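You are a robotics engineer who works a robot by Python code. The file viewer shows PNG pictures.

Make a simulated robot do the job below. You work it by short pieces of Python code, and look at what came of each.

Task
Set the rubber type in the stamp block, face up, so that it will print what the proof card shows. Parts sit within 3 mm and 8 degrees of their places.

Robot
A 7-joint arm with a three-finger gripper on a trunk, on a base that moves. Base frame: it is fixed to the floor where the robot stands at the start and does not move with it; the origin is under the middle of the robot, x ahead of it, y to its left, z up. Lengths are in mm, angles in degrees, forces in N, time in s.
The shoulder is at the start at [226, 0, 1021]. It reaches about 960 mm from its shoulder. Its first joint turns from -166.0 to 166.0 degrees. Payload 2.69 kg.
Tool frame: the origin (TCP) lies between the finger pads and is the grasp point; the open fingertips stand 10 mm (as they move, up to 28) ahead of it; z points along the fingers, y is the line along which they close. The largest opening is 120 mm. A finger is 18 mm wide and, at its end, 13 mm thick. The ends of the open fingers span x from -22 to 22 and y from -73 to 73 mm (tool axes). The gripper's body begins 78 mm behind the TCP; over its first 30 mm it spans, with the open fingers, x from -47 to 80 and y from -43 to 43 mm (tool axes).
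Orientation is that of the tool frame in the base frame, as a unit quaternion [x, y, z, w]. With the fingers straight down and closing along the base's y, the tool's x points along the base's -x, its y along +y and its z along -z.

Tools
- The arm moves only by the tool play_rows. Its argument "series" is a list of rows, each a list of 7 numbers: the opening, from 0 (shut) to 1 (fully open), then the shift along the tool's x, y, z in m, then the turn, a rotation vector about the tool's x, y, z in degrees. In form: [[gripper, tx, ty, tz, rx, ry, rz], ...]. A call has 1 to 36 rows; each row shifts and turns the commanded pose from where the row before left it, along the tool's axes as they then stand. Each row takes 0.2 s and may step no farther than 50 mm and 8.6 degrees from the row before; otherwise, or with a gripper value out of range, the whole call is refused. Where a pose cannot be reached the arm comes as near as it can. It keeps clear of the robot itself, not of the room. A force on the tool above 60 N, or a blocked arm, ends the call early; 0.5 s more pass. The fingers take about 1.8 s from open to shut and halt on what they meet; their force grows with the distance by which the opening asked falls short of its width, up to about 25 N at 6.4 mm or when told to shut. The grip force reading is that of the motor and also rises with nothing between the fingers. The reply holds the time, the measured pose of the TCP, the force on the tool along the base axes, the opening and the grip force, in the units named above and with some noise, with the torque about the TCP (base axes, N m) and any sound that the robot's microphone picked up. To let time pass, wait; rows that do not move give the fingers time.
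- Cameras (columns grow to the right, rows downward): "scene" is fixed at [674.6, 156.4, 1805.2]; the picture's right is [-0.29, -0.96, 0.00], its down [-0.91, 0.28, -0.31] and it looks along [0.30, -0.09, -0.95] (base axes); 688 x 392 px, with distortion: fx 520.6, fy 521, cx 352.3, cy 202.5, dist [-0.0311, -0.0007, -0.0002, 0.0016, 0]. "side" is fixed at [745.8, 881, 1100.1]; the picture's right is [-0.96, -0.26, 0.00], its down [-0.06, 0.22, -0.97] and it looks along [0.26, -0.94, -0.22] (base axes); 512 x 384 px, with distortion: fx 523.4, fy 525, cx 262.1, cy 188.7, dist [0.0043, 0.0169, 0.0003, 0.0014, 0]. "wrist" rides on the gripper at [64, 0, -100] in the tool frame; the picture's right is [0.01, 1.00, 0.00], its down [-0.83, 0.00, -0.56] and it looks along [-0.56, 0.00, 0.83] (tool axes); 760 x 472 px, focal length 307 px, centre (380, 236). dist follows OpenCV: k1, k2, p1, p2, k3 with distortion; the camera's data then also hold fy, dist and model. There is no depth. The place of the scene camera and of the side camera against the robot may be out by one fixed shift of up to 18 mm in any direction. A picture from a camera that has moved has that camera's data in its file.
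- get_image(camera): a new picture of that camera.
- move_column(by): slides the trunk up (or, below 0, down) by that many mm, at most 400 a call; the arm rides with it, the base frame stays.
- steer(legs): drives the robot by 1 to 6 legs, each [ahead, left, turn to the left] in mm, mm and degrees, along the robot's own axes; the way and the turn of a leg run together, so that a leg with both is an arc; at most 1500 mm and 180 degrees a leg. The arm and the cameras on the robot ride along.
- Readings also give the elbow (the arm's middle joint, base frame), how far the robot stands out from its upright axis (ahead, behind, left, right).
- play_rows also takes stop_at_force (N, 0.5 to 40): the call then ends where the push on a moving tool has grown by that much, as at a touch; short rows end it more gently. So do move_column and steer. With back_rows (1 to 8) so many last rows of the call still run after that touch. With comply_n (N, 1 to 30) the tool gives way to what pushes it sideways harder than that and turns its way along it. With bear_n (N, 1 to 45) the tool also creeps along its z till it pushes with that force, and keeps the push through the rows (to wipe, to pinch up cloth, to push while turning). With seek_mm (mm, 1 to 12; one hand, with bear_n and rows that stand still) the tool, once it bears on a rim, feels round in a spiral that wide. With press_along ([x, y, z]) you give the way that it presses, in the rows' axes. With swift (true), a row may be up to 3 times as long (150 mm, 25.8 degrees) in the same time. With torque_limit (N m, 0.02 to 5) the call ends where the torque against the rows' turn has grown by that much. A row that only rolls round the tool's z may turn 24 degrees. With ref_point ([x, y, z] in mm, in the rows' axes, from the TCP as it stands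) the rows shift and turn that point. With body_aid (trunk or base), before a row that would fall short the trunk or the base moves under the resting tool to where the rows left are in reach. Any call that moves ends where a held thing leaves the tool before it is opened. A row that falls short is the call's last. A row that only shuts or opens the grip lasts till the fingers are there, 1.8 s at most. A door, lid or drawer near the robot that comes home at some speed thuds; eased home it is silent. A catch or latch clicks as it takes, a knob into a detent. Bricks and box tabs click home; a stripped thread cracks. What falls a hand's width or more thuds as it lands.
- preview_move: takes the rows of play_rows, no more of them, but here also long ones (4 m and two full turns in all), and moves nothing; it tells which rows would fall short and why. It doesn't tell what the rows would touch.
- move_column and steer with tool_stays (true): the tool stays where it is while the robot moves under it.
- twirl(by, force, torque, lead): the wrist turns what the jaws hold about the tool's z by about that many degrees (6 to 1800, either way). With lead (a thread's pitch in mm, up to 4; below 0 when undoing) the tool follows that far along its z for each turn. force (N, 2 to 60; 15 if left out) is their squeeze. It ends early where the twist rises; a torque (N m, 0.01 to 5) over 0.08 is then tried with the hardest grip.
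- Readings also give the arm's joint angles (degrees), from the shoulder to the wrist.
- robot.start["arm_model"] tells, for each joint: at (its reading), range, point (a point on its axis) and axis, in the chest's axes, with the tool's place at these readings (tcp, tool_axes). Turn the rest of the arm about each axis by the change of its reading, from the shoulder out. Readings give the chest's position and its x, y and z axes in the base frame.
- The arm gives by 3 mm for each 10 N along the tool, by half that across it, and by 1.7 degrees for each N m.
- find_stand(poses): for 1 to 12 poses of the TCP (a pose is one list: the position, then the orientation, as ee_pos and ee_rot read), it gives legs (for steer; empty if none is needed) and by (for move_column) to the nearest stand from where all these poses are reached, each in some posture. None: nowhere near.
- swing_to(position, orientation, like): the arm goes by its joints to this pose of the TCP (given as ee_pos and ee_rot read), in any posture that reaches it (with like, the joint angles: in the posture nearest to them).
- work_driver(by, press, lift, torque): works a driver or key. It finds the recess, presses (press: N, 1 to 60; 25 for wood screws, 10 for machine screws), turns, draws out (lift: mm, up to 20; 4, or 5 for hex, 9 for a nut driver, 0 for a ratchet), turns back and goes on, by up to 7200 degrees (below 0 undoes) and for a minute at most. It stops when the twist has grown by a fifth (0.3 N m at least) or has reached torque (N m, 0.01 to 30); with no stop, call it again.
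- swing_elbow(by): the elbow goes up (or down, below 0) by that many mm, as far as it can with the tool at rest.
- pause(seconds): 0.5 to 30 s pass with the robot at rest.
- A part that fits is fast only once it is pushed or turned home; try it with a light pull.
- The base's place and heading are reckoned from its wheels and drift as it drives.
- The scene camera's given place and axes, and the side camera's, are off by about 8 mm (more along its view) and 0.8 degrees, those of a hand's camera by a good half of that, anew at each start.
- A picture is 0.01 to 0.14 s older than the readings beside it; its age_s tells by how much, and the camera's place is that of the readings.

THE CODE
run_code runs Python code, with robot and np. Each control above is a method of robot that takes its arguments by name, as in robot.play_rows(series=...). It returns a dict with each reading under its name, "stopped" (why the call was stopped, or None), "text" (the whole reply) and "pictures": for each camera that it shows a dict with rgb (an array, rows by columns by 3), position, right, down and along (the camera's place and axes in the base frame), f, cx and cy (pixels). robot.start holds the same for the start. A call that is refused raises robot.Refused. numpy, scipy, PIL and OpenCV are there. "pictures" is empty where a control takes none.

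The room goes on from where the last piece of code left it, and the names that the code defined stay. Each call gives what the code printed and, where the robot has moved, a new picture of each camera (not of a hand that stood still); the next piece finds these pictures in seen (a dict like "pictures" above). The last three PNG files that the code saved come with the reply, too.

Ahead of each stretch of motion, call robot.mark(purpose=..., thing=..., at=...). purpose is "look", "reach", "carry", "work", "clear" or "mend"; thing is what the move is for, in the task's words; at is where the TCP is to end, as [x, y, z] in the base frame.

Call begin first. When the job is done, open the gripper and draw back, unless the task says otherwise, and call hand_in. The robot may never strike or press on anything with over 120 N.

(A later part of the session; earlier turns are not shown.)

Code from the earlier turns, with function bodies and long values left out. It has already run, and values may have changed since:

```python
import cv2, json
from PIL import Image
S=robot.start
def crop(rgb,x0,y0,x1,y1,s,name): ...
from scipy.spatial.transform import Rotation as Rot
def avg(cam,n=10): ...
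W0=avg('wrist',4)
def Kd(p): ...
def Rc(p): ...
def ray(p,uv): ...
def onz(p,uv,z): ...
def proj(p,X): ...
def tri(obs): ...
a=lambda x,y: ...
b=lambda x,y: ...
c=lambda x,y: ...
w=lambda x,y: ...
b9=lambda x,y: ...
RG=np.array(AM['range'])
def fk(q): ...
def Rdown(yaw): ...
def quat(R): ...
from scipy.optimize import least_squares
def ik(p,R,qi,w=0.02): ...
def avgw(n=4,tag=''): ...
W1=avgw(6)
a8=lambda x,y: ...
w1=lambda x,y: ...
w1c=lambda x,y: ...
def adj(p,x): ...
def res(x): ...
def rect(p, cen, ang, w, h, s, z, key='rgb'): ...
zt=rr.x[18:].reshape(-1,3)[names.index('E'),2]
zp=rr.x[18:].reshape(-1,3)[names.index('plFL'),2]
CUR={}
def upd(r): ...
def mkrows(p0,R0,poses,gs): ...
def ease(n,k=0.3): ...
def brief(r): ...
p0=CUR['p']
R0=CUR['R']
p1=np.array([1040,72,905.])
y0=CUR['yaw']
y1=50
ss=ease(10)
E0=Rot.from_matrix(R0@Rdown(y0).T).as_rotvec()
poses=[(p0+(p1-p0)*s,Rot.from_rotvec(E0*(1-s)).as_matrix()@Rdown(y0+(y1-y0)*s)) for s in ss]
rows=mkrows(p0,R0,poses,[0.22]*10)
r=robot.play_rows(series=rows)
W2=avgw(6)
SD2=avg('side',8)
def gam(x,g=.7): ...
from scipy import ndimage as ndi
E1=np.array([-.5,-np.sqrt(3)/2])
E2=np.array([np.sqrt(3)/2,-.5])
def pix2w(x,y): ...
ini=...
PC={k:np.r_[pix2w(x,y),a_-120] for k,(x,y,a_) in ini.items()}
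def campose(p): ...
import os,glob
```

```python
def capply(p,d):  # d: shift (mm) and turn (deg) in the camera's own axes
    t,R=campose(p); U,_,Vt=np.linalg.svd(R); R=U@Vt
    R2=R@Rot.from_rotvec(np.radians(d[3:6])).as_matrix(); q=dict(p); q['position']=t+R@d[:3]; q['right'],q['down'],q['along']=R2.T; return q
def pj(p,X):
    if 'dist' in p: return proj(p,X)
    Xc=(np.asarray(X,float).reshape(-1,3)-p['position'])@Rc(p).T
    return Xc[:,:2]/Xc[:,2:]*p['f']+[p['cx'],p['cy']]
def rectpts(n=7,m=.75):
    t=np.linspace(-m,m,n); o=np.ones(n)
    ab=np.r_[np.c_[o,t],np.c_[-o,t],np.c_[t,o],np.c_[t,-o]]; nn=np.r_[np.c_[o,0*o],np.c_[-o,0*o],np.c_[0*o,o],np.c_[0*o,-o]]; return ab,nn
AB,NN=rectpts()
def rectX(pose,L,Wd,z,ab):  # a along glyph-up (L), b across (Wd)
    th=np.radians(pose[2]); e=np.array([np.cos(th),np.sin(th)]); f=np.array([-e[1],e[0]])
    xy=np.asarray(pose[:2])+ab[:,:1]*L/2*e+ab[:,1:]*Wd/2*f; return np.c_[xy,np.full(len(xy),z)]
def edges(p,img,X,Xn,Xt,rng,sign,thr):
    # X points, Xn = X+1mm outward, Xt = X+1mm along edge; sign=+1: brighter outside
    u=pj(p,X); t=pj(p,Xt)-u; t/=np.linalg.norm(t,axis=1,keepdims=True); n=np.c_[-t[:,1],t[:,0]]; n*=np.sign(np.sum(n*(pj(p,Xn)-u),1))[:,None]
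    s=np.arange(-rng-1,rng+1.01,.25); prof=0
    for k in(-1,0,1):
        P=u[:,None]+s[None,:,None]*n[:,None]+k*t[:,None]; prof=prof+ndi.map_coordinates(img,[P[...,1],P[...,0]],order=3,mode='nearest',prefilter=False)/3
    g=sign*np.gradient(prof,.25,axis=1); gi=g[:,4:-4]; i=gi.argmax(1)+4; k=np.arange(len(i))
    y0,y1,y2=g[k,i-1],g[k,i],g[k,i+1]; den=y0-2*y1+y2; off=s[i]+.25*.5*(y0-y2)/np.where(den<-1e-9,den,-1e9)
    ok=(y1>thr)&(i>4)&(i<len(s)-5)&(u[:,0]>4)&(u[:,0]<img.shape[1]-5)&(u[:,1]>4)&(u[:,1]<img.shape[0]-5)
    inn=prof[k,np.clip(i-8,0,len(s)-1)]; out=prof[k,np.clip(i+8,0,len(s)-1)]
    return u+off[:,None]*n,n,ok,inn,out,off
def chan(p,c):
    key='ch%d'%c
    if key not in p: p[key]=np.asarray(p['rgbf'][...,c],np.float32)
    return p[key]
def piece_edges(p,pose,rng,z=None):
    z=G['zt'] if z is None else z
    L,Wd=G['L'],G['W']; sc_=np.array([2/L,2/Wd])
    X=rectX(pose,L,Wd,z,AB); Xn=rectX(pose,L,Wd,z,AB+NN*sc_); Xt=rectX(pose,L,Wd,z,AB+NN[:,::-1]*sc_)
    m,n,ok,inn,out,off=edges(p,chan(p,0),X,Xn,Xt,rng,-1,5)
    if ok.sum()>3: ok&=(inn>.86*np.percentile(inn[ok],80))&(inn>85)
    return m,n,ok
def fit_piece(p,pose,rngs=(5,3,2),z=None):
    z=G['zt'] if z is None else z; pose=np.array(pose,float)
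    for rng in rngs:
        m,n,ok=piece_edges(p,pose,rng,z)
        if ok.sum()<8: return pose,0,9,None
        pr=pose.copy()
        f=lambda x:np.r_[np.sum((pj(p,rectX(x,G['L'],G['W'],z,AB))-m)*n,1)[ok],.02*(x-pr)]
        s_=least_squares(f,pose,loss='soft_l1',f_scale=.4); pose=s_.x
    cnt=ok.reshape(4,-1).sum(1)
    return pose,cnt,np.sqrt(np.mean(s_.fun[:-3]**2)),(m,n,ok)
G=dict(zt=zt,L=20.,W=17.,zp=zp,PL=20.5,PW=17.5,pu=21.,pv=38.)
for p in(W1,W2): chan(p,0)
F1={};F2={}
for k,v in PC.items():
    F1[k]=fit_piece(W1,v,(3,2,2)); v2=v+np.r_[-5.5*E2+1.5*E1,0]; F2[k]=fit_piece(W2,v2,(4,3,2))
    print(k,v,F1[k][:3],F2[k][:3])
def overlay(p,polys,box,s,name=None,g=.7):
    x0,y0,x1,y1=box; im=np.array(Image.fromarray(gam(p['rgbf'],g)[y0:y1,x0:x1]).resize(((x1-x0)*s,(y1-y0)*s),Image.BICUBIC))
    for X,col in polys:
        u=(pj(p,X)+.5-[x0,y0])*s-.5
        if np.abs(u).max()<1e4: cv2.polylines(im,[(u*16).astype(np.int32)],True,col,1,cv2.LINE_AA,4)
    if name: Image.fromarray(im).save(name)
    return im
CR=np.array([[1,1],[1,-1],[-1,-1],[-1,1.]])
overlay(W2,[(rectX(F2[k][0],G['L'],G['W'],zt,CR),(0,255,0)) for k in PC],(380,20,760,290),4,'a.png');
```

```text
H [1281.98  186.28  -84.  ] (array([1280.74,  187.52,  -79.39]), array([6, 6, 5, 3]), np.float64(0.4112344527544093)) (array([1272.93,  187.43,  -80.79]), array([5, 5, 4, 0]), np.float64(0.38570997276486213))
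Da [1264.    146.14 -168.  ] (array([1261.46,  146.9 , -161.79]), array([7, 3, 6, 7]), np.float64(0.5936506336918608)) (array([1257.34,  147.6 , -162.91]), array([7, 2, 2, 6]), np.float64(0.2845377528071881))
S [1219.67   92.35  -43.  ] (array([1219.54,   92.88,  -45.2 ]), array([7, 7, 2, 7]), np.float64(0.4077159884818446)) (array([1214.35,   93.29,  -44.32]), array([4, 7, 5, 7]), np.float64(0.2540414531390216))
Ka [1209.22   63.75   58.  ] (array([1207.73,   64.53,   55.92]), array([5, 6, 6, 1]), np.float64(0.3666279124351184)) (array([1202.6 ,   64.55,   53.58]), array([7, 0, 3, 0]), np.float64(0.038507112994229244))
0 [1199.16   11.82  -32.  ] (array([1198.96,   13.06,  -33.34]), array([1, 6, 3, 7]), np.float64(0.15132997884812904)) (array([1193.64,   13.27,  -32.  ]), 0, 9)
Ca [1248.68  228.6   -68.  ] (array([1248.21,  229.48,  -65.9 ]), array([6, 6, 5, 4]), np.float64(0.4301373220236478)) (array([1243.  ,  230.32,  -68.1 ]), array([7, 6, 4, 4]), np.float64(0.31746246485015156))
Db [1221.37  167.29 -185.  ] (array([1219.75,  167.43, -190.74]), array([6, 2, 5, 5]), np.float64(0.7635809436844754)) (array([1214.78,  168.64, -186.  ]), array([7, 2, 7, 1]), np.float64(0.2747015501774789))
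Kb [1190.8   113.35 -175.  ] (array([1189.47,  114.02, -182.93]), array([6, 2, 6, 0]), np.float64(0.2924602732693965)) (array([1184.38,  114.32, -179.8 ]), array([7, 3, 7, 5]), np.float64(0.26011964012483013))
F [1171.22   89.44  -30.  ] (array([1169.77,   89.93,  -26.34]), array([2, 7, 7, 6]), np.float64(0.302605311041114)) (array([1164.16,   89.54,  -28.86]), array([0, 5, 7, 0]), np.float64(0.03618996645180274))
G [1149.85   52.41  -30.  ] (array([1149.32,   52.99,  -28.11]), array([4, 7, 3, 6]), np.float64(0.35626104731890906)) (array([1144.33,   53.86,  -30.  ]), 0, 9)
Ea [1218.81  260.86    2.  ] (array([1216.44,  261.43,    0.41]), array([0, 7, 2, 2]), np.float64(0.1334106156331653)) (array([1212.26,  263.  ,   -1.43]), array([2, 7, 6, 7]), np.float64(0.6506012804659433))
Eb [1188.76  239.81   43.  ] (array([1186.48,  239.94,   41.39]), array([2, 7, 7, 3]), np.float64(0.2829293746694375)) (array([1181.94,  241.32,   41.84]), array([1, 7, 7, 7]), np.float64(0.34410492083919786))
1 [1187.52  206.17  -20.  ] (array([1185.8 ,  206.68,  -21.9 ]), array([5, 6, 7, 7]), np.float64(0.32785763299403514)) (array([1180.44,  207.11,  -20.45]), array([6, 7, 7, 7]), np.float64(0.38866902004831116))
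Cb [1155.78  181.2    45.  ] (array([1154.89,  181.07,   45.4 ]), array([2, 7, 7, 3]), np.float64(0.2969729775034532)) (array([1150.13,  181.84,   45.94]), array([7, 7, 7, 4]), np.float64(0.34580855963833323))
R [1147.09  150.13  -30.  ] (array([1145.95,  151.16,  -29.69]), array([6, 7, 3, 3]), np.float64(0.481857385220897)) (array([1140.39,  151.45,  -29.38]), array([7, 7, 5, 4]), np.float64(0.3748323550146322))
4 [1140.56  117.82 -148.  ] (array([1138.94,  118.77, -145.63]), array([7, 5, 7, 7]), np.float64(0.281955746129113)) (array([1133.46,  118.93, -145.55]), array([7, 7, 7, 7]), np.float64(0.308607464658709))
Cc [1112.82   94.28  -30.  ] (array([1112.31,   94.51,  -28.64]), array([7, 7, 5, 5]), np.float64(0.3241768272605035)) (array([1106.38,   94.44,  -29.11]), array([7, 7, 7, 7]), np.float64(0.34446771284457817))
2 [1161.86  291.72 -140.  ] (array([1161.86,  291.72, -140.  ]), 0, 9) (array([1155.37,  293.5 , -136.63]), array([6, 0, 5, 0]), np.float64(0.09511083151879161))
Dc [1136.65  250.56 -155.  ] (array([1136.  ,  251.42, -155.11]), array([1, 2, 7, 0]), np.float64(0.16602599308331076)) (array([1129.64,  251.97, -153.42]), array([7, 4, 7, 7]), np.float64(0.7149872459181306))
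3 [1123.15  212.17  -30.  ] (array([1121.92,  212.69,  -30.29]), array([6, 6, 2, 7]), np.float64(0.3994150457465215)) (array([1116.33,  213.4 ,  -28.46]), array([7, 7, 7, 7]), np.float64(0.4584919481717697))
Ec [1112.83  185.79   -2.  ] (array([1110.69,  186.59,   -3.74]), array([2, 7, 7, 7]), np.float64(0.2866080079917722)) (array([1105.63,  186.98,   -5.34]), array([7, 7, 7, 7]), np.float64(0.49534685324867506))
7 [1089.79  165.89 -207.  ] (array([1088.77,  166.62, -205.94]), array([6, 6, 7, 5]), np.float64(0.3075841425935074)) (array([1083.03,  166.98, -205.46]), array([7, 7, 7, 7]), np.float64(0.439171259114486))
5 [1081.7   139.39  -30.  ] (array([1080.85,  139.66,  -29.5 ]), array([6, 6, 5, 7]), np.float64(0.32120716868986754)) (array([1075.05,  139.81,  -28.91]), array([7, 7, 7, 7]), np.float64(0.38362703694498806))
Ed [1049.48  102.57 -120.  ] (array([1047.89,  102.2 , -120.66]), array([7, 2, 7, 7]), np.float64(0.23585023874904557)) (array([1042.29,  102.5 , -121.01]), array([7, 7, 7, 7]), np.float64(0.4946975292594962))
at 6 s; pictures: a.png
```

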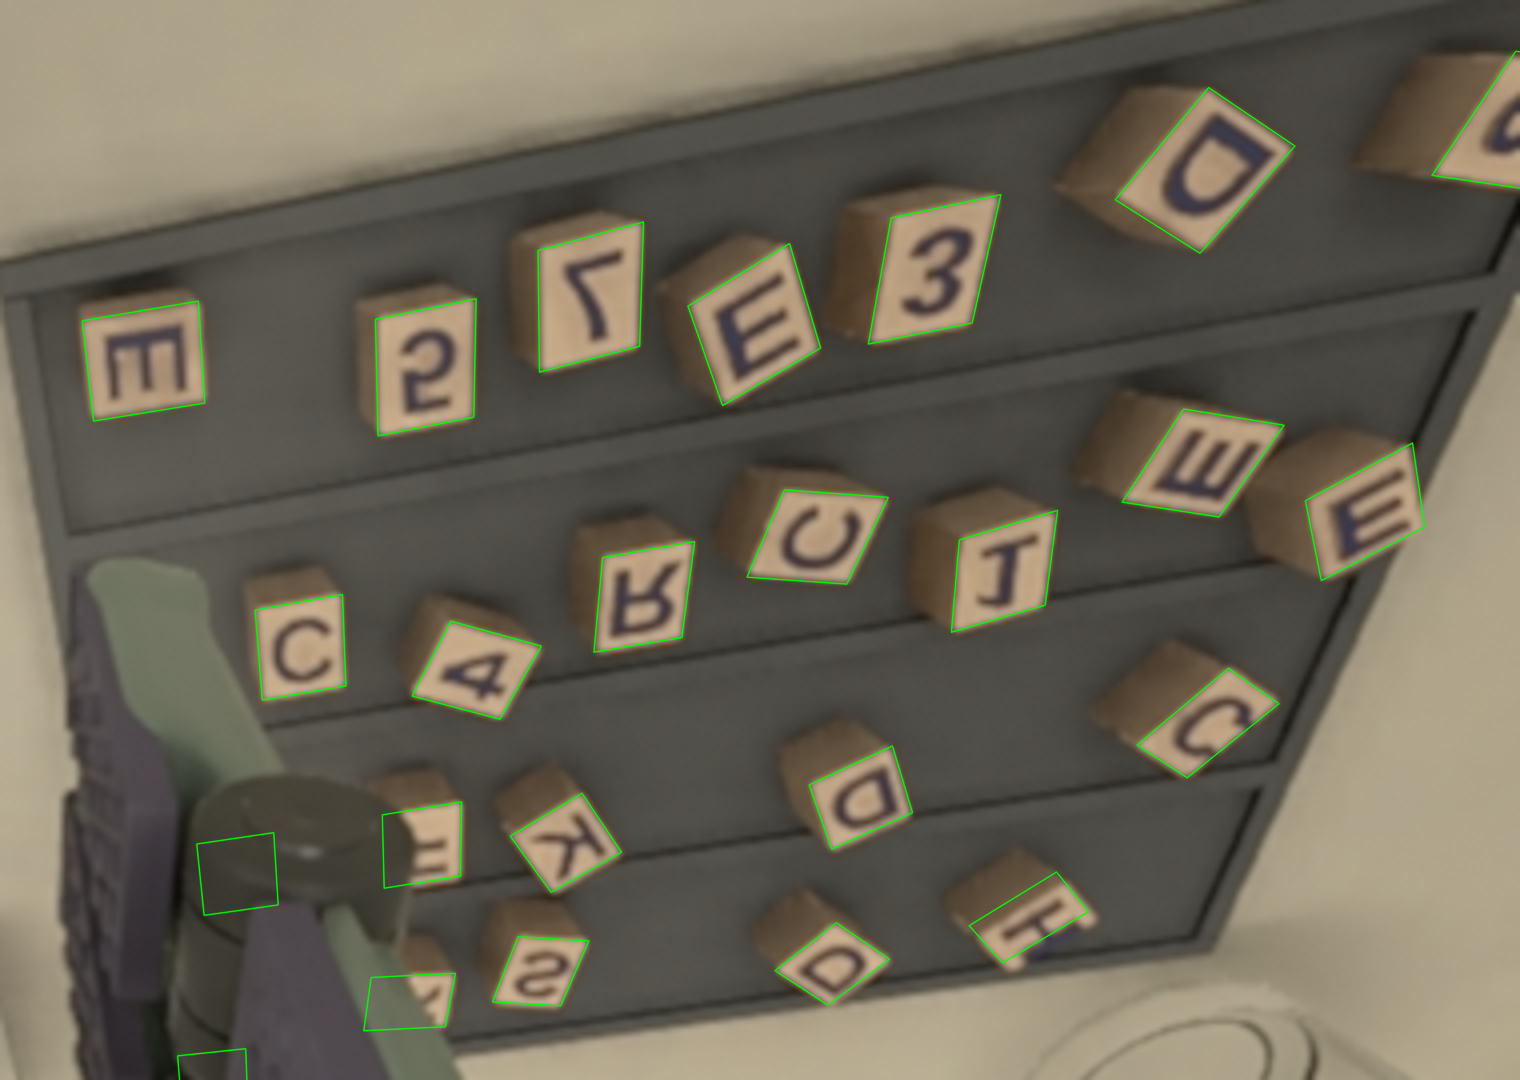

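```python
def grid(p,x0,y0,x1,y1,s,g=.5,step=10):
    im=np.array(Image.fromarray(gam(p['rgbf'],g)[y0:y1,x0:x1]).resize(((x1-x0)*s,(y1-y0)*s),Image.BICUBIC))
    for x in range((x0//step+1)*step,x1,step):
        X=int((x+.5-x0)*s); cv2.line(im,(X,0),(X,8),(255,255,0),1); cv2.putText(im,str(x),(X-12,20),0,.4,(255,255,0),1)
    for y in range((y0//step+1)*step,y1,step):
        Y=int((y+.5-y0)*s); cv2.line(im,(0,Y),(8,Y),(255,255,0),1); cv2.putText(im,str(y),(10,Y+4),0,.4,(255,255,0),1)
    return im
Image.fromarray(np.hstack([grid(W0,160,170,230,290,8),grid(W0,495,170,585,290,8)])).save('a.png')
Image.fromarray(grid(W2,295,150,445,280,8)).save('b.png')
```

```text
at 6 s; pictures: a.png, b.png
```

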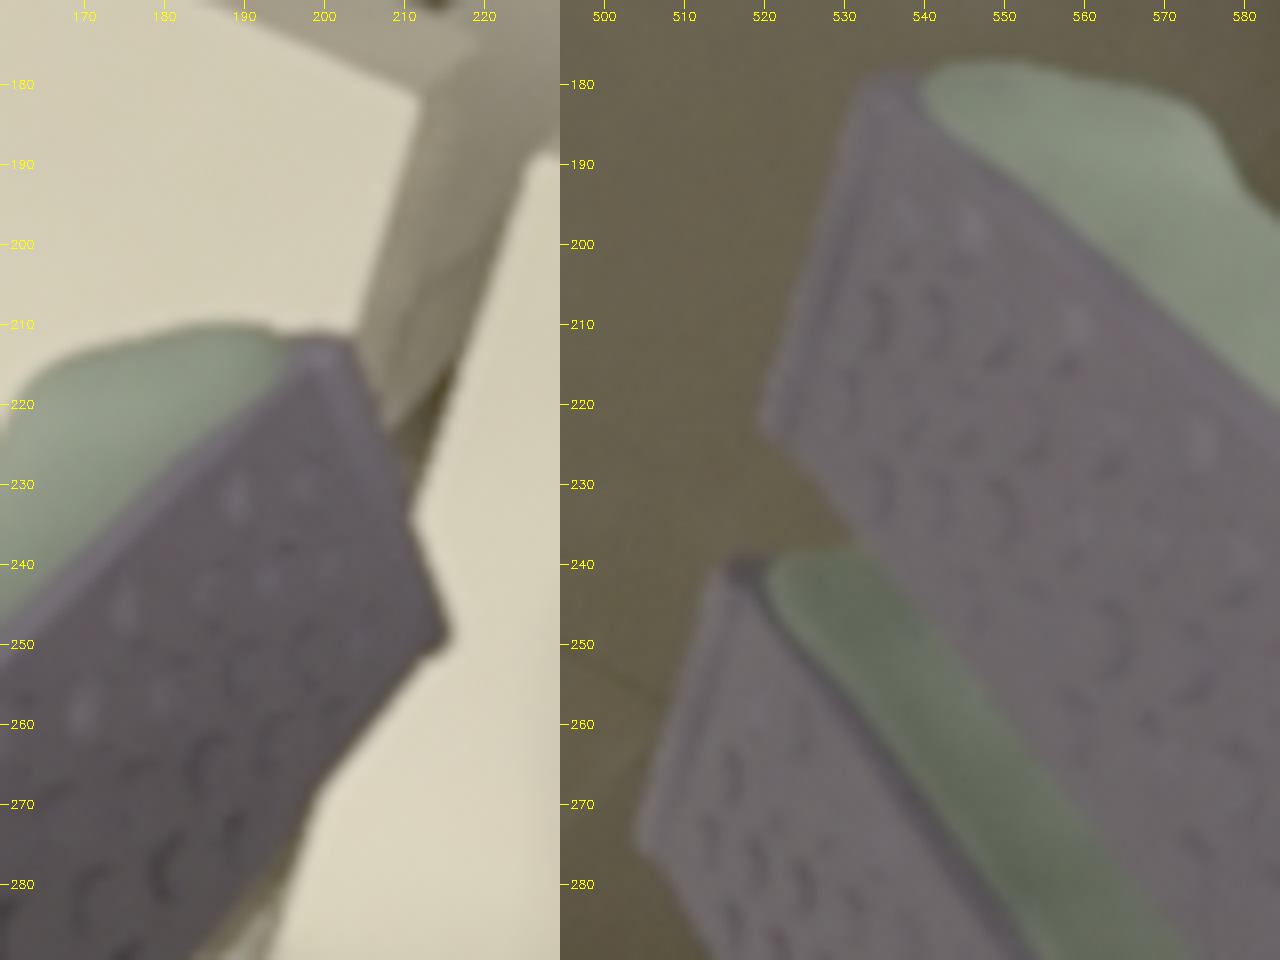

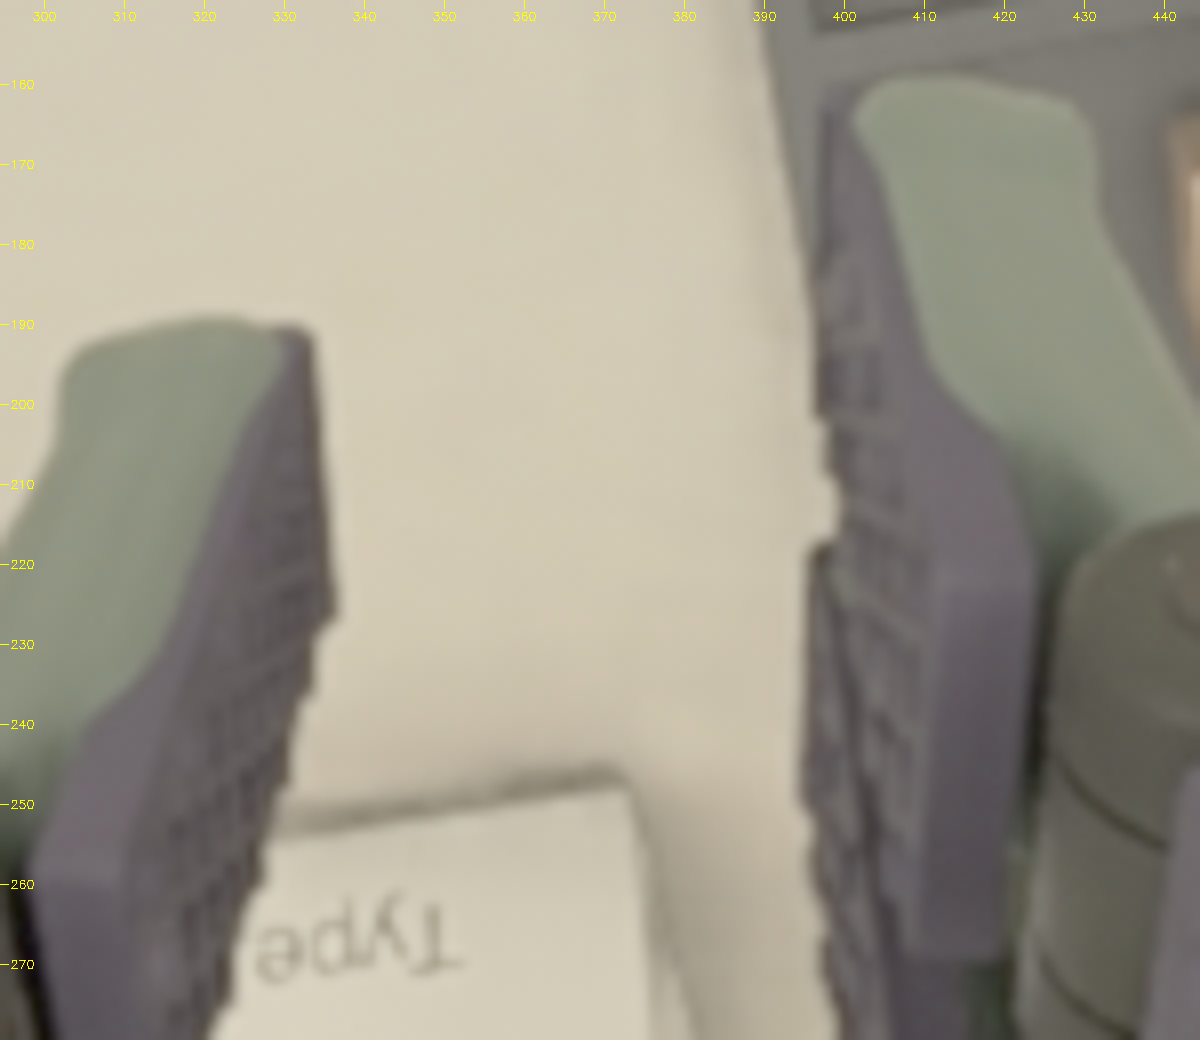

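```python
LINES=["CHECKED","DESK 017","24 DEC"]
SL={}  # slot name -> (row offset, column offset (left +), char)
for ri,t in enumerate(LINES):
    for i,ch in enumerate(t):
        if ch!=' ': SL['r%d_%d'%(ri+1,i)]=(1-ri,i-(len(t)-1)/2,ch)
def slotpose(B,s,G_=None):
    G_=G_ or G; th=np.radians(B[2]); e=np.array([np.cos(th),np.sin(th)]); f=np.array([-e[1],e[0]])
    return np.r_[np.asarray(B[:2])+e*SL[s][0]*G_['pv']+f*SL[s][1]*G_['pu'],B[2]]
BK=np.r_[np.array([865,-160])+E1*(548/5-110)+E2*(70-252/5),-30.]; print(BK)
def pocket_edges(p,pose,rng):
    L,Wd,z=G['PL'],G['PW'],G['zp']; sc_=np.array([2/L,2/Wd])
    X=rectX(pose,L,Wd,z,AB); Xn=rectX(pose,L,Wd,z,AB+NN*sc_); Xt=rectX(pose,L,Wd,z,AB+NN[:,::-1]*sc_)
    m,n,ok,inn,out,off=edges(p,chan(p,1),X,Xn,Xt,rng,1,5); ok&=(out>1.5*inn)
    return m,n,ok
# nominal mount (camera in tool frame)
XT=np.array([64.,0,-100.]); rt=np.array([.0051,1,.0014]); al=np.array([-.5566,.0035,.8308]); al/=np.linalg.norm(al); rt-=al*(rt@al); rt/=np.linalg.norm(rt); XR=np.c_[rt,np.cross(al,rt),al]
def toolcam(): return dict(position=XT,right=XR[:,0],down=XR[:,1],along=XR[:,2],f=307.4,cx=380.,cy=236.)
FO=[(120.1,[(203.8,211.3),(216.3,249.7),(532.3,178.8),(518.8,222.8),(513.8,239.8),(503.5,275.3)]),
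    (25.8,[(333.5,190.3),(336.6,227.2),(397.5,160.5),(396.2,201.6),(395.6,217.7),(394.5,250.3)])]
def fingerX(w,z,hw,cx): return np.array([[hw,-w/2,z],[-hw,-w/2,z],[cx+hw,w/2,z],[cx-hw,w/2,z],[-cx+hw,w/2,z],[-cx-hw,w/2,z]])
def fres(d,y):
    c_=capply(toolcam(),d); o=[]
    for (w_,uv),z in zip(FO,y[:2]): o+=list((pj(c_,fingerX(w_+y[4],z,y[2],y[3]))+y[5]-uv).ravel()/.5)
    return np.r_[o,(y[0]-10)/1,(y[2]-9)/.5,(y[3]-12.7)/.5,(y[4]-.5)/1,(y[5]+.5)/.01]
s_=least_squares(lambda x:np.r_[fres(x[:6],x[6:]),x[:3]/4,x[3:6]/.45],np.r_[np.zeros(6),10,27,9,12.7,0,-.5]); print(s_.x,s_.fun)
DL=s_.x[:6].copy(); FY=s_.x[6:].copy(); print(capply(toolcam(),DL)['position'])
for W_,F_ in((W1,F1),(W2,F2)):
    q=capply(W_,DL)
    for k in('Ed','Cc','3','S'):
        print(k,onz(q,pj(W_,np.r_[F_[k][0][:2],zt]),zt))
```

```text
[ 882.17 -169.45  -30.  ]
[ 5.38 -5.42  4.67  0.37  0.18  0.21  9.57 27.65  9.21 13.3   1.26 -0.5 ] [-1.21 -1.04  1.62  0.69 -0.29 -0.02  0.46  0.18  0.16  0.77  0.11 -0.87 -0.06  0.57 -0.07 -0.33  0.35  0.54 -0.19 -0.41 -0.24 -0.29 -0.58  0.09 -0.43  0.41
  1.19  0.76  0.    1.35 -1.35  1.17  0.81  0.4   0.46]
[ 65.93   5.37 -93.1 ]
Ed [[1038.27  104.54  778.16]]
Cc [[1100.83   96.78  778.16]]
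3 [[1110.55  212.22  778.16]]
S [[1204.62   94.77  778.16]]
Ed [[1042.25  109.82  778.16]]
Cc [[1104.25  101.95  778.16]]
3 [[1114.51  217.49  778.16]]
S [[1208.59  100.72  778.16]]
at 6 s; pictures: none, as the robot has not moved
```

```python
from scipy.sparse import lil_matrix
def fingermask(p):
    # pixels hidden by the fingers: dark purple / green, found as polygons from the opening
    c_=capply(toolcam(),DL); w_=p.get('w',25.8); m=np.zeros((472,760),np.uint8); zt_=27.7 if w_<60 else 10
    for sg,xs in((-1,(-10.5,10.5)),(1,(-23.5,23.5))):
        for (z0,z1,ya0,yb0,ya1,yb1) in((zt_+1,-18,w_/2-.8,w_/2+15,w_/2-.8,w_/2+17),(-14,-34,w_/2+3,w_/2+24,w_/2+3,w_/2+24),(-30,-70,w_/2+2,w_/2+22,20,48)):
            X=np.array([[x,sg*y,z] for x in xs for (z,ys) in((z0,(ya0,yb0)),(z1,(ya1,yb1))) for y in ys])
            cv2.fillConvexPoly(m,cv2.convexHull(pj(c_,X).astype(np.int32)),1)
    return m
def vis(p,m):
    if 'fm' not in p: p['fm']=fingermask(p)
    u=np.clip(np.round(m).astype(int),0,[759,471]); return p['fm'][u[:,1],u[:,0]]==0
W1['w']=120.; W2['w']=25.8
VIEWS=[W1,W2]
for p,F_ in((W1,F1),(W2,F2)):
    p['obs']={}
    for k in PC:
        if F_[k][3] is not None:
            m,n,ok=F_[k][3]; ok=ok&vis(p,m)
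            if ok.sum()>=12 and k!='H': p['obs'][k]=(m,n,ok)
def fit_block(p,B,rngs=(4,3,2),slots=None):
    B=np.array(B,float); slots=slots or list(SL)
    for rng in rngs:
        ob={}
        for s in slots:
            m,n,ok=pocket_edges(p,slotpose(B,s),rng); ok&=vis(p,m)
            if ok.sum()>=5: ob[s]=(m,n,ok)
        if not ob: return B,{},9
        f=lambda x:np.concatenate([np.sum((pj(p,rectX(slotpose(x,s),G['PL'],G['PW'],G['zp'],AB))-m)*n,1)[ok] for s,(m,n,ok) in ob.items()])
        s_=least_squares(f,B,loss='soft_l1',f_scale=.4); B=s_.x
    return B,ob,np.sqrt(np.mean(s_.fun**2))
B1,ob1,e1=fit_block(W1,BK); print(B1,e1,{s:o[2].sum() for s,o in ob1.items()}); W1['bobs']=ob1
B2,ob2,e2=fit_block(W2,BK+[-5,3,0]); print(B2,e2,{s:o[2].sum() for s,o in ob2.items()}); W2['bobs']=ob2
overlay(W2,[(rectX(slotpose(B2,s),G['PL'],G['PW'],G['zp'],CR),(0,255,0)) for s in SL],(0,50,200,260),5,'a.png');
overlay(W1,[(rectX(slotpose(B1,s),G['PL'],G['PW'],G['zp'],CR),(0,255,0)) for s in SL],(120,0,360,140),5,'b.png');
```

```text
[ 882.33 -169.55  -29.92] 0.258283593031181 {'r1_1': np.int64(11), 'r1_2': np.int64(26), 'r1_3': np.int64(28), 'r1_4': np.int64(28), 'r1_5': np.int64(28), 'r1_6': np.int64(28), 'r2_5': np.int64(28), 'r2_6': np.int64(28), 'r2_7': np.int64(28), 'r3_4': np.int64(7), 'r3_5': np.int64(22)}
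[ 875.88 -170.62  -29.74] 0.5446602629622016 {'r1_1': np.int64(6), 'r1_2': np.int64(22), 'r1_3': np.int64(28), 'r1_4': np.int64(28), 'r1_5': np.int64(28), 'r1_6': np.int64(28), 'r2_5': np.int64(28), 'r2_6': np.int64(28), 'r2_7': np.int64(28), 'r3_4': np.int64(6), 'r3_5': np.int64(21)}
at 6 s; pictures: a.png, b.png
```

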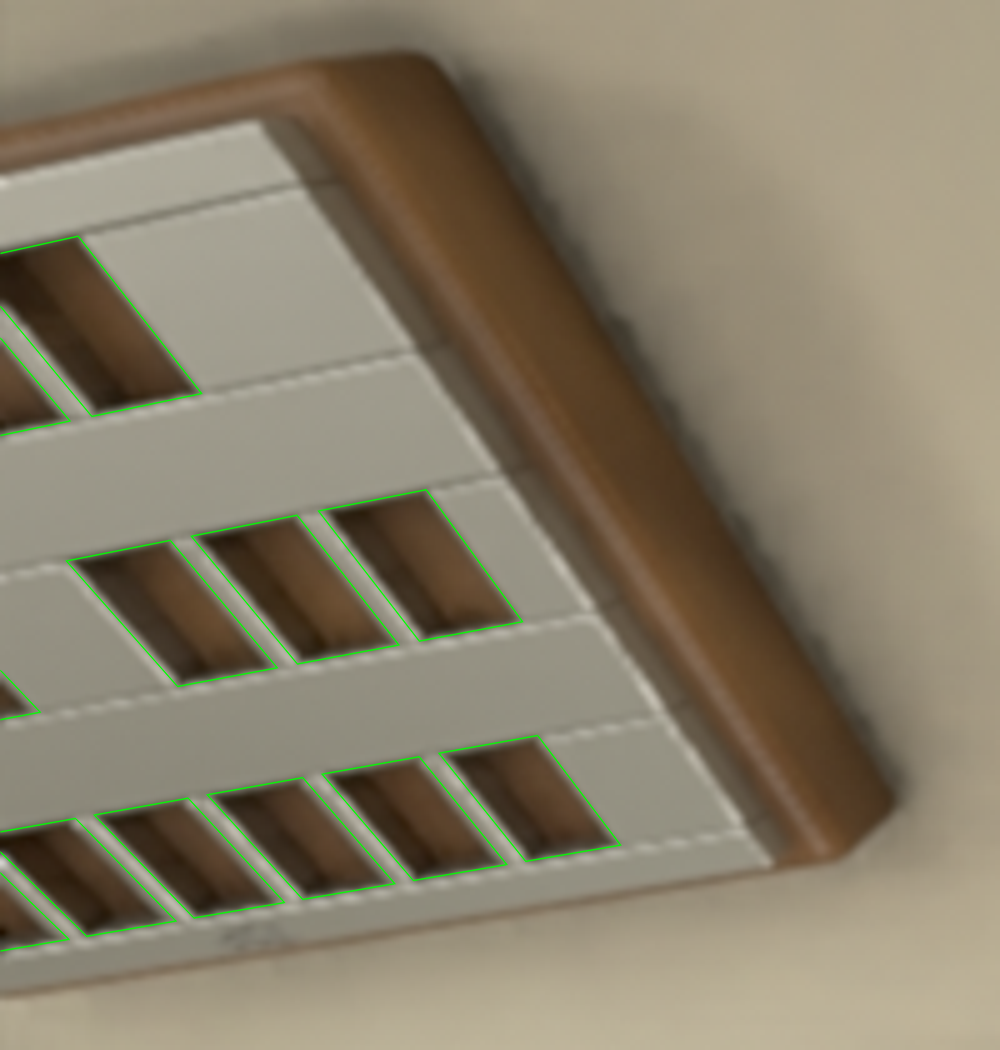

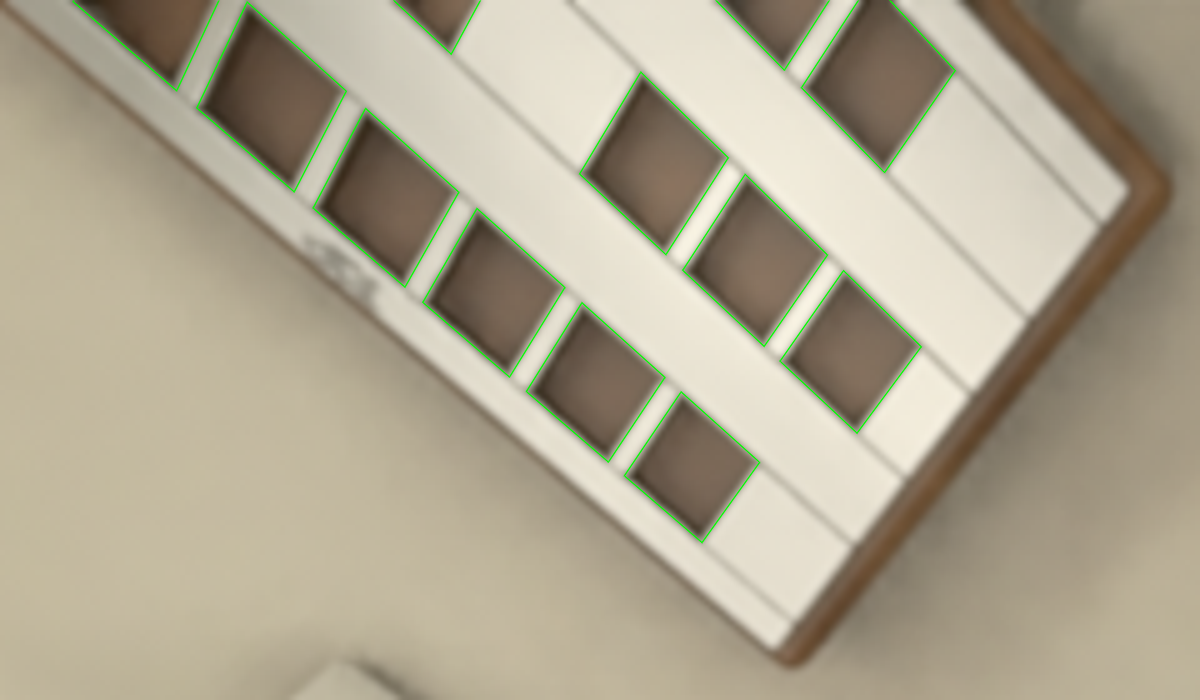

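```python
GK=['zt','L','W','zp','PL','PW','pu','pv','bias']; G['bias']=0.3
def BA(views,sp=.3,sr=.06,verbose=True,commit=True):
    global DL,FY,BK
    keys=[k for k in PC if any(k in p['obs'] for p in views)]; nv=len(views)
    x0=np.r_[DL,FY,[G[k] for k in GK],BK,np.concatenate([p.get('e',np.zeros(6)) for p in views]),np.concatenate([PC[k] for k in keys])]
    i0=12+len(GK); iv=i0+3; ip=iv+6*nv
    def parts(x):
        g=dict(zip(GK,x[12:i0])); B=x[i0:iv]; out=[]
        for j,p in enumerate(views):
            c_=capply(capply({k:p[k] for k in('position','right','down','along','f','cx','cy')},x[:6]),x[iv+6*j:iv+6*j+6]); o=[]
            for k,(m,n,ok) in p['obs'].items():
                i=ip+3*keys.index(k); o.append((np.sum((pj(c_,rectX(x[i:i+3],g['L'],g['W'],g['zt'],AB))-m)*n,1)+g['bias'])[ok])
            for s,(m,n,ok) in p.get('bobs',{}).items():
                o.append((np.sum((pj(c_,rectX(slotpose(B,s,g),g['PL'],g['PW'],g['zp'],AB))-m)*n,1)-g['bias'])[ok])
            out.append(np.concatenate(o)/.5 if o else np.zeros(0))
        return out
    def f(x):
        e=x[iv:ip].reshape(-1,6); w_=np.array([p.get('loose',1.) for p in views])[:,None]
        o=np.concatenate(parts(x)); o=np.sign(o)*np.sqrt(2*(np.sqrt(1+o*o)-1))
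        return np.r_[o,fres(x[:6],x[6:12]),x[:3]/4,x[3:6]/.45,(e[:,:3]/sp/w_).ravel(),(e[:,3:]/sr/w_).ravel(),(x[i0-1]-.3)/.3,1e-3*(x[ip:]-x0[ip:])]
    s_=least_squares(f,x0,x_scale='jac',max_nfev=15); x=s_.x
    if verbose:
        print('mount',x[:6],'finger',x[6:12]); print({k:round(float(v),2) for k,v in zip(GK,x[12:i0])},'block',x[i0:iv])
        for j,o in enumerate(parts(x)): print(j,len(o),round(float(np.sqrt(np.mean(o**2))*.5),2),x[iv+6*j:iv+6*j+6])
    if commit:
        DL=x[:6].copy();FY=x[6:12].copy();G.update(dict(zip(GK,x[12:i0])));BK=x[i0:iv].copy()
        for j,p in enumerate(views): p['e']=x[iv+6*j:iv+6*j+6].copy()
        for i,k in enumerate(keys): PC[k]=x[ip+3*i:ip+3*i+3].copy()
    return keys
W1['loose']=3.
old={k:v.copy() for k,v in PC.items()}
keys=BA(VIEWS)
sh=np.mean([PC[k]-old[k] for k in keys],0); print(sh,[k for k in PC if k not in keys])
for k in PC:
    if k not in keys: PC[k]=old[k]+np.r_[sh[:2],0]
    print(k,PC[k],PC[k]-old[k])
```

```text
mount [ 5.86 -6.13  4.69  0.03 -0.01  0.18] finger [ 9.55 27.43  9.22 13.31  1.23 -0.5 ]
{'zt': 771.77, 'L': 19.44, 'W': 15.44, 'zp': 781.13, 'PL': 21.44, 'PW': 17.69, 'pu': 20.91, 'pv': 37.93, 'bias': 0.61} block [ 877.8  -162.06  -30.08]
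0 678 0.24 [ 0.38 -0.54 -0.01 -0.14  0.14  0.03]
1 659 0.22 [ 0.02  0.07  0.01  0.01 -0.02 -0.01]
[-4.86  6.83 -0.19] ['H', '2']
H [1277.12  193.11  -84.  ] [-4.86  6.83  0.  ]
Da [1258.95  153.37 -161.91] [-5.06  7.22  6.09]
S [1215.49   99.08  -44.49] [-4.18  6.73 -1.49]
Ka [1203.63   70.47   53.59] [-5.58  6.72 -4.41]
0 [1194.84   18.82  -33.05] [-4.32  7.   -1.05]
Ca [1244.65  235.72  -67.63] [-4.03  7.12  0.37]
Db [1216.57  173.91 -187.55] [-4.8   6.61 -2.55]
Kb [1185.99  120.17 -180.03] [-4.81  6.82 -5.03]
F [1166.02   95.65  -27.65] [-5.2   6.22  2.35]
G [1145.22   58.95  -28.67] [-4.63  6.53  1.33]
Ea [1214.37  268.32   -1.51] [-4.44  7.46 -3.51]
Eb [1183.9   246.99   41.97] [-4.85  7.17 -1.03]
1 [1182.21  212.71  -20.7 ] [-5.31  6.54 -0.7 ]
Cb [1151.71  187.69   45.92] [-4.07  6.49  0.92]
R [1142.09  157.35  -28.76] [-5.    7.21  1.24]
4 [1135.    124.95 -145.69] [-5.56  7.13  2.31]
Cc [1108.    100.56  -28.96] [-4.82  6.28  1.04]
2 [1156.99  298.54 -140.  ] [-4.86  6.83  0.  ]
Dc [1131.66  257.73 -153.87] [-4.99  7.17  1.13]
3 [1118.26  219.13  -28.88] [-4.88  6.97  1.12]
Ec [1107.5   192.84   -5.4 ] [-5.33  7.05 -3.4 ]
7 [1084.9   172.91 -205.61] [-4.89  7.02  1.39]
5 [1076.87  145.87  -29.11] [-4.83  6.48  0.89]
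Ed [1044.03  108.81 -121.15] [-5.44  6.24 -1.15]
at 6 s; pictures: none, as the robot has not moved
```

```python
PC['H'][2]=-82.; PC['2'][2]=-138.
def box(x0,x1,y0,y1): return np.array([[x0,y0],[x1,y0],[x1,y1],[x0,y1]],float)
def pdist(A,B):
    # signed distance between convex polygons (below 0: overlap depth)
    best=-1e9
    for P,Q in((A,B),(B,A)):
        for i in range(4):
            e=P[(i+1)%4]-P[i]; n=np.array([e[1],-e[0]])/np.linalg.norm(e)
            if n@(P.mean(0)-P[i])>0: n=-n
            best=max(best,((Q-P[i])@n).min())
    if best<=0: return best
    d=1e9
    for P,Q in((A,B),(B,A)):
        for i in range(4):
            e=P[(i+1)%4]-P[i]; t=np.clip((Q-P[i])@e/(e@e),0,1); d=min(d,np.linalg.norm(Q-P[i]-t[:,None]*e,axis=1).min())
    return d
def ppoly(v): return rectX(v,20,16,0,CR)[:,:2]
def fpolys(xy,yaw,w,wc):
    R=Rdown(yaw)[:2,:2]
    return [b_@R.T+xy for b_ in(box(-9.3,9.3,-w/2-13.3,-wc/2),box(4,22.5,wc/2,w/2+13.3),box(-22.5,-4,wc/2,w/2+13.3))]
def clear(k,rel,others,extra=5,dxy=(0,0),dyaw=0):
    v=PC[k]; wc=20 if rel%180==0 else 16; fp=fpolys(v[:2]+dxy,v[2]+rel+dyaw,wc+extra,wc)
    return {o:min(pdist(f,ppoly(PC[o])) for f in fp) for o in others if o!=k and np.linalg.norm(PC[o][:2]-v[:2])<62}
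for k in PC:
    if k in('F','G','R','3','5'): continue
    print(k,'up %.0f'%((PC[k][2]+30+180)%360-180),' | '.join('%d: '%rel+','.join('%s %.1f'%(o,d) for o,d in clear(k,rel,PC).items() if d<4) for rel in(0,180,90,270)))
```

```text
H up -52 0: Da 1.4 | 180:  | 90:  | 270: 
Da up -132 0: Db 1.7 | 180: H 0.2 | 90:  | 270: H -0.5
S up -14 0: Ka -4.8,Kb -2.7 | 180: Kb -2.1 | 90: Ka -4.8 | 270: Ka -6.1,Kb 3.0
Ka up 84 0: S -4.3 | 180: S -5.1 | 90: S -0.4 | 270: 
0 up -3 0:  | 180:  | 90:  | 270: 
Ca up -38 0:  | 180:  | 90:  | 270: 
Db up -158 0:  | 180:  | 90:  | 270: 
Kb up -150 0: S 0.9,F -8.9 | 180: S -8.3,F 3.5 | 90: S -5.7,F -8.5 | 270: F -1.9
Ea up 28 0: Ca 0.7,Eb 1.8 | 180: Eb -7.3 | 90:  | 270: Ca 0.8,Eb -5.4
Eb up 72 0: Ea -0.7,1 2.5 | 180: Ea -1.6,1 -8.6 | 90:  | 270: 1 -6.3
1 up 9 0:  | 180: Eb -1.2,Cb -0.7 | 90: Eb -3.7,Cb 3.7 | 270: Eb -2.8,Cb -1.6
Cb up 76 0: 1 3.2,R -4.1 | 180: 1 2.1,R -7.6,Ec 0.8 | 90: Ec 1.9 | 270: R -4.4
4 up -116 0: R 0.9,Cc -1.4 | 180: R -9.4,Cc -0.8 | 90: Cc 1.9 | 270: R -7.0
Cc up 1 0: 4 -0.6 | 180:  | 90: 4 -1.9 | 270: 4 0.6
2 up -108 0:  | 180:  | 90:  | 270: 
Dc up -124 0: 3 -1.8 | 180:  | 90: 3 0.2 | 270: 
Ec up 25 0: 3 -6.5,7 2.1 | 180: 7 -10.3 | 90: 3 -7.9,7 -0.8 | 270: 3 -5.3,7 -10.4
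7 up -176 0:  | 180: Ec -3.7,5 -2.3 | 90: Ec -6.3,5 -4.0 | 270: Ec -7.0,5 -4.5
Ed up -91 0:  | 180:  | 90:  | 270:
at 6 s; pictures: none, as the robot has not moved
```

```python
from scipy.optimize import minimize
def bestgrip(k,rel,others,mx=1.5,myaw=8,show=True,extra=None):
    v=PC[k]; wc=20 if rel%180==0 else 16; own=ppoly(v); oth=[(o,ppoly(PC[o])) for o in others if o!=k and np.linalg.norm(PC[o][:2]-v[:2])<62]
    def ev(x):
        yaw=v[2]+rel+x[2]; xy=v[:2]+Rdown(yaw)[:2,:2]@x[:2]; w_=wc+(x[3] if extra is None else extra)
        d={o:min(pdist(f,P) for f in fpolys(xy,yaw,w_,min(w_-.1,wc+2))) for o,P in oth}
        d['own']=min(pdist(f,own) for f in fpolys(xy,yaw,w_,w_)); return d
    def cost(x):
        d=np.minimum(np.array(list(ev(x).values())),3.0)
        return np.log(np.sum(np.exp(-d*5)))/5+.04*x[0]**2+.02*x[1]**2+.003*x[2]**2
    best=None
    for s in([0,0,0,4],[1,0,4,3],[-1,0,-4,3],[1,0,-4,3],[-1,0,4,3]):
        s_=minimize(cost,np.array(s,float)*[min(1,mx),1,min(1,myaw/4),1],method='L-BFGS-B',bounds=[(-mx,mx),(-3,3),(-myaw,myaw),(1,7)])
        if best is None or s_.fun<best.fun: best=s_
    d=ev(best.x)
    if show: print(k,rel,best.x,{o:round(float(x),1) for o,x in d.items() if x<4})
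    return best.x,min(d.values())
al_=set(PC)
for k,rel,rem in[('S',0,{'Ka'}),('S',180,{'Ka'}),('S',90,{'Ka'}),('S',270,{'Ka'}),('Kb',270,{'Ka'}),('Kb',180,{'Ka','S'}),('Cc',0,set()),('4',0,{'Cc'}),('4',90,{'Cc'}),('Cb',90,set()),('Cb',0,{'1'}),('Dc',0,set()),('Ec',180,{'7'}),('7',0,set()),('H',0,set()),('Ea',0,{'Ca'}),('Eb',0,{'Ea'})]:
    bestgrip(k,rel,al_-rem)
# wrist roll for yaw -30 around the work area, from the present elbow posture
CH=np.array(CUR['r']['chest position']); RB=np.array(CUR['r']['chest axes']).T
def j7(xy,z,yaw=-30):
    qi=CUR['q'].copy(); qi[6]=0
    def f(q):
        P,Q,pts=fk(q); return np.r_[RB@P+CH-np.r_[xy,z],Rot.from_matrix(RB@Q@Rdown(yaw).T).as_rotvec()*300,.1*(pts[3,2]-85)]
    s_=least_squares(f,qi,bounds=(RG[:,0],RG[:,1])); return s_.x.round(0)
for k in('H','2','0','Ed','S','Dc','Ec'): print(k,j7(PC[k][:2],800))
for s in('r1_0','r1_6','r3_0','r3_5'): print(s,j7(slotpose(BK,s)[:2],820))
```

```text
S 0 [-0.   0.6 -0.   1. ] {'Kb': -0.1, 'own': -0.1}
S 180 [ 1.5  -0.    5.42  4.25] {'Kb': 1.3, 'F': 2.6, 'own': 1.4}
S 90 [-0.  0.  0.  7.] {'own': 3.5}
S 270 [ 0.  0. -0.  7.] {'Kb': 3.7, 'F': 3.6, 'own': 3.5}
Kb 270 [-1.5  -0.    7.39  7.  ] {'F': 2.4, 'S': 3.3, 'own': 2.3}
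Kb 180 [0. 0. 0. 4.] {'F': 3.5, 'own': 2.0}
Cc 0 [-1.5  -0.   -7.32  7.  ] {'4': 2.5, 'own': 2.6}
4 0 [ 0.74 -0.02 -3.61  7.  ] {'R': 3.0, 'own': 3.0}
4 90 [ 0.  0. -0.  7.] {'own': 3.5}
Cb 90 [-1.5  -0.    0.    5.39] {'Ec': 2.6, 'own': 2.7}
Cb 0 [ 1.5   1.15 -0.    1.  ] {'R': -0.7, 'own': -0.6}
Dc 0 [-1.5 -0.  -0.   1.3] {'3': 0.6, 'own': 0.6}
Ec 180 [0. 0. 0. 4.] {'own': 2.0}
7 0 [0. 0. 0. 4.] {'own': 2.0}
H 0 [-0.   -0.   -7.04  6.45] {'Da': 2.3, 'own': 2.3}
Ea 0 [0. 0. 0. 4.] {'Eb': 2.2, 'own': 2.0}
Eb 0 [ 0.18 -0.01 -0.88  7.  ] {'1': 3.0, 'own': 3.4}
H [  40.  106. -111.   69.  -67.   77.  -22.]
2 [  42.  105. -102.   95.  -76.   77.    4.]
0 [  69.  105. -103.   90.  -75.   77.  -28.]
Ed [ 79. 104. -95. 125. -81.  78.  -2.]
S [  59.  105. -104.   88.  -74.   77.  -21.]
Dc [  50.  105. -100.  104.  -78.   78.    5.]
Ec [ 61. 104. -98. 111. -79.  78.   2.]
r1_0 [131. 104. -93. 118. -79.  81. -60.]
r1_6 [119. 104. -91. 126. -79.  81. -39.]
r3_0 [142. 104. -90. 131. -80.  81. -57.]
r3_5 [130. 103. -88. 139. -80.  81. -37.]
at 6 s; pictures: none, as the robot has not moved
```

```python
TIP=27.5
def toolpose(p):
    t,R=campose(p); U,_,Vt=np.linalg.svd(R); R=U@Vt; Rt=R@XR.T; return t-Rt@XT,Rt
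def yawof(R,ref):
    y=R[:,1]; return ref+(np.degrees(np.arctan2(y[1],y[0]))-ref+180)%360-180
NOISE=[]
def look(n=3,tag=''):
    p=avgw(n,tag); p['w']=CUR['r']['grip_width']; P,R=toolpose(p); NOISE.append(np.r_[R.T@(np.array(CUR['r']['ee_pos'])-P),np.degrees(Rot.from_matrix(R.T@Rot.from_quat(CUR['r']['ee_rot']).as_matrix()).as_rotvec())])
    CUR['p'],CUR['R']=P,R; CUR['yaw']=yawof(R,CUR['yaw_cmd']); CUR['view']=p; return p
def cal(p):
    q=capply(p,DL); q['fm']=fingermask(p); return q
def gw(w): return float(np.clip((w+.5)/120,0,1))
def run(rows,**kw):
    r=robot.play_rows(series=rows,**kw); upd(r); CUR['g']=rows[-1][0]; return r
def line_rows(p1,y1,g,n=None,k=.3):
    p0,R0,y0=CUR['p'],CUR['R'],CUR['yaw']; p1=np.array(p1,float)
    if n is None: n=int(max(3,np.ceil(abs(y1-y0)/8.3/.77),np.ceil(np.linalg.norm(p1-p0)/40/.77)))
    E0=Rot.from_matrix(R0@Rdown(y0).T).as_rotvec()
    poses=[(p0+(p1-p0)*s,Rot.from_rotvec(E0*(1-s)).as_matrix()@Rdown(y0+(y1-y0)*s)) for s in ease(n,k)]
    return mkrows(p0,R0,poses,[g]*n)
look()
tgt=np.r_[PC['Ed'][:2],G['zt']+18+TIP]; yw=PC['Ed'][2]+90
rows=line_rows(tgt,yw,gw(23)); print(len(rows),np.abs(rows).max(0),robot.preview_move(series=rows)['text'])
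robot.mark(purpose="reach",thing="rubber type E",at=[float(tgt[0]),float(tgt[1]),790.])
CUR['yaw_cmd']=yw; r=run(rows); print(r['text'])
W3=look(4); print(tgt,yw,CUR['p'],CUR['yaw'],CUR['R'][:,2]*57.3,NOISE)
```

```text
13 [0.2  0.   0.   0.01 0.04 0.03 7.92] every row is in reach
t: 8.6
ee_pos: [1042.9, 106.5, 815.9]
ee_rot: [0.869, 0.494, -0.003, -0.001]
wrist_force: [0.1, -0.3, -0.2]
ft_torque: [0.04, -0.02, 0.01]
grip_width: 23.2
gripper_force: 0.0
joint angles: [79.4, 108.7, -94.8, 124.5, -76.6, 75.9, -2.5]
elbow: [823.8, -165.9, 1132.5]
joints allow a turn about the tool's z of: [70.0, -170.0]
trunk travel left (down, up): [-598.0, 15.0]
robot x, y, heading: [430.2, 75.4, 14.2]
stands out: [674.0, 306.0, 306.0, 407.0]
chest position: [551.3, 104.0, 1020.4]
chest axes: [[0.9695, 0.2452, 0.0], [-0.2452, 0.9695, 0.0001], [0.0, -0.0001, 1.0]]
[1044.03  108.81  817.27] -31.145514347729005 [1042.28  109.74  816.68] -30.736599183584076 [ -0.35   0.03 -57.3 ] [array([-0.74,  0.73,  1.15,  0.2 ,  0.03, -0.18]), array([-2.46,  2.19,  0.77, -0.04, -0.09,  0.03])]
at 9 s; pictures: scene, wrist, side
```

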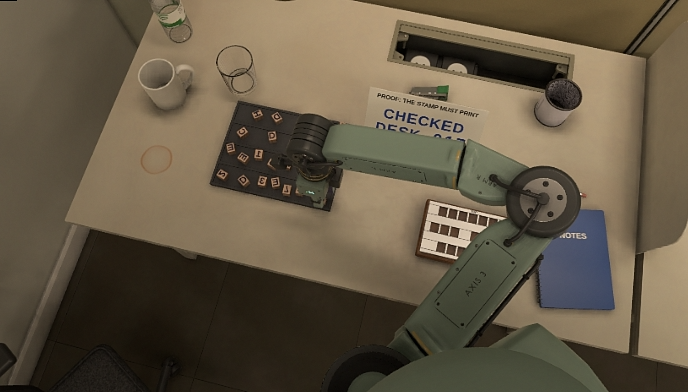

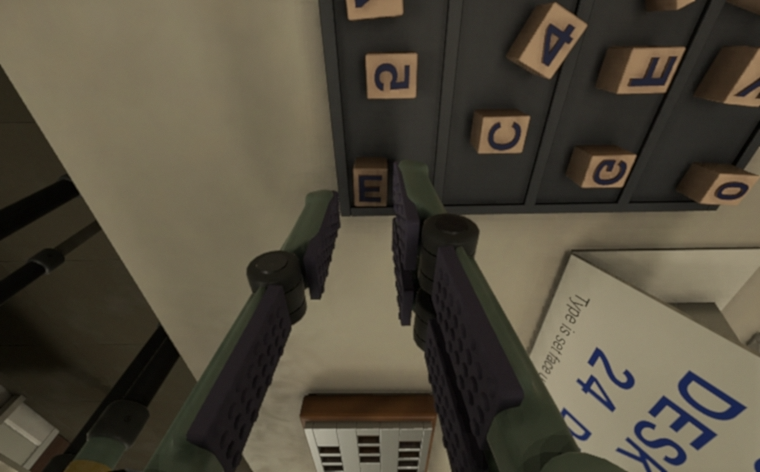

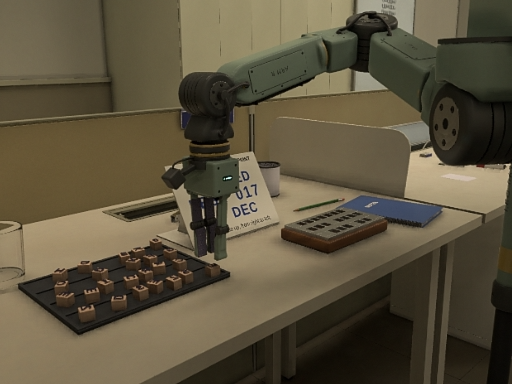

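```python
def piece_edges(p,pose,rng,z=None):
    z=G['zt'] if z is None else z
    L,Wd=G['L'],G['W']; sc_=np.array([2/L,2/Wd])
    X=rectX(pose,L,Wd,z,AB); Xn=rectX(pose,L,Wd,z,AB+NN*sc_); Xt=rectX(pose,L,Wd,z,AB+NN[:,::-1]*sc_)
    m,n,ok,inn,out,off=edges(p,chan(p,0),X,Xn,Xt,rng,-1,2.5); ok&=vis(p,m)
    if ok.sum()>3: ok&=(inn>.7*np.percentile(inn[ok],80))&(inn>50)&(inn>1.12*out)
    return m,n,ok
def fit_piece(p,pose,rngs=(5,3,2),z=None):
    z=G['zt'] if z is None else z; pose=np.array(pose,float)
    for rng in rngs:
        m,n,ok=piece_edges(p,pose,rng,z)
        if ok.sum()<8: return pose,np.zeros(4,int),9,None
        pr=pose.copy()
        f=lambda x:np.r_[(np.sum((pj(p,rectX(x,G['L'],G['W'],z,AB))-m)*n,1)+G['bias'])[ok],.02*(x-pr)]
        s_=least_squares(f,pose,loss='soft_l1',f_scale=.4); pose=s_.x
    return pose,ok.reshape(4,-1).sum(1),float(np.sqrt(np.mean(s_.fun[:-3]**2))),(m,n,ok)
TRAY=set(PC)
def observe(p,rng0=5,verbose=True):
    q=cal(p); p['obs']={}; out={}
    for k in TRAY:
        u=pj(q,rectX(PC[k],20,16,G['zt'],CR)); Xc=(np.r_[PC[k][:2],G['zt']]-q['position'])@q['along']
        if Xc<50 or u.min()<0 or u[:,0].max()>759 or u[:,1].max()>471: continue
        f_=fit_piece(q,PC[k],(rng0,3,2)); 
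        if f_[3] is not None and (f_[1]>=3).sum()>=3 and f_[2]<.7: p['obs'][k]=f_[3]; out[k]=f_[0]
        if verbose: print(k,f_[0]-PC[k],f_[1],round(f_[2],2))
    return q,out
q3,o3=observe(W3)
Bq,ob,e=fit_block(q3,BK,(3,2,2)); print(Bq-BK,e,len(ob))
overlay(q3,[(rectX(v,G['L'],G['W'],G['zt'],CR),(0,255,0)) for v in o3.values()],(290,0,760,240),3,'a.png');
overlay(q3,[(rectX(o3.get('Ed',PC['Ed']),G['L'],G['W'],G['zt'],CR),(0,255,0))],(320,140,420,240),9,'b.png',.5);
```

```text
5 [-0.81  0.43  0.36] [6 6 0 0] 0.15
Cc [ 0.32  2.75 -0.12] [7 7 7 7] 0.09
Ed [ 0.59  2.74 -0.01] [7 7 2 7] 0.16
4 [ 0.18  2.62 -0.  ] [7 7 7 7] 0.16
G [ 0.22  2.9  -0.25] [7 7 7 7] 0.15
F [-1.98 -0.79 -1.69] [6 5 0 0] 0.17
[1.01 2.31 0.38] 0.8044958703855196 9
at 9 s; pictures: a.png, b.png
```

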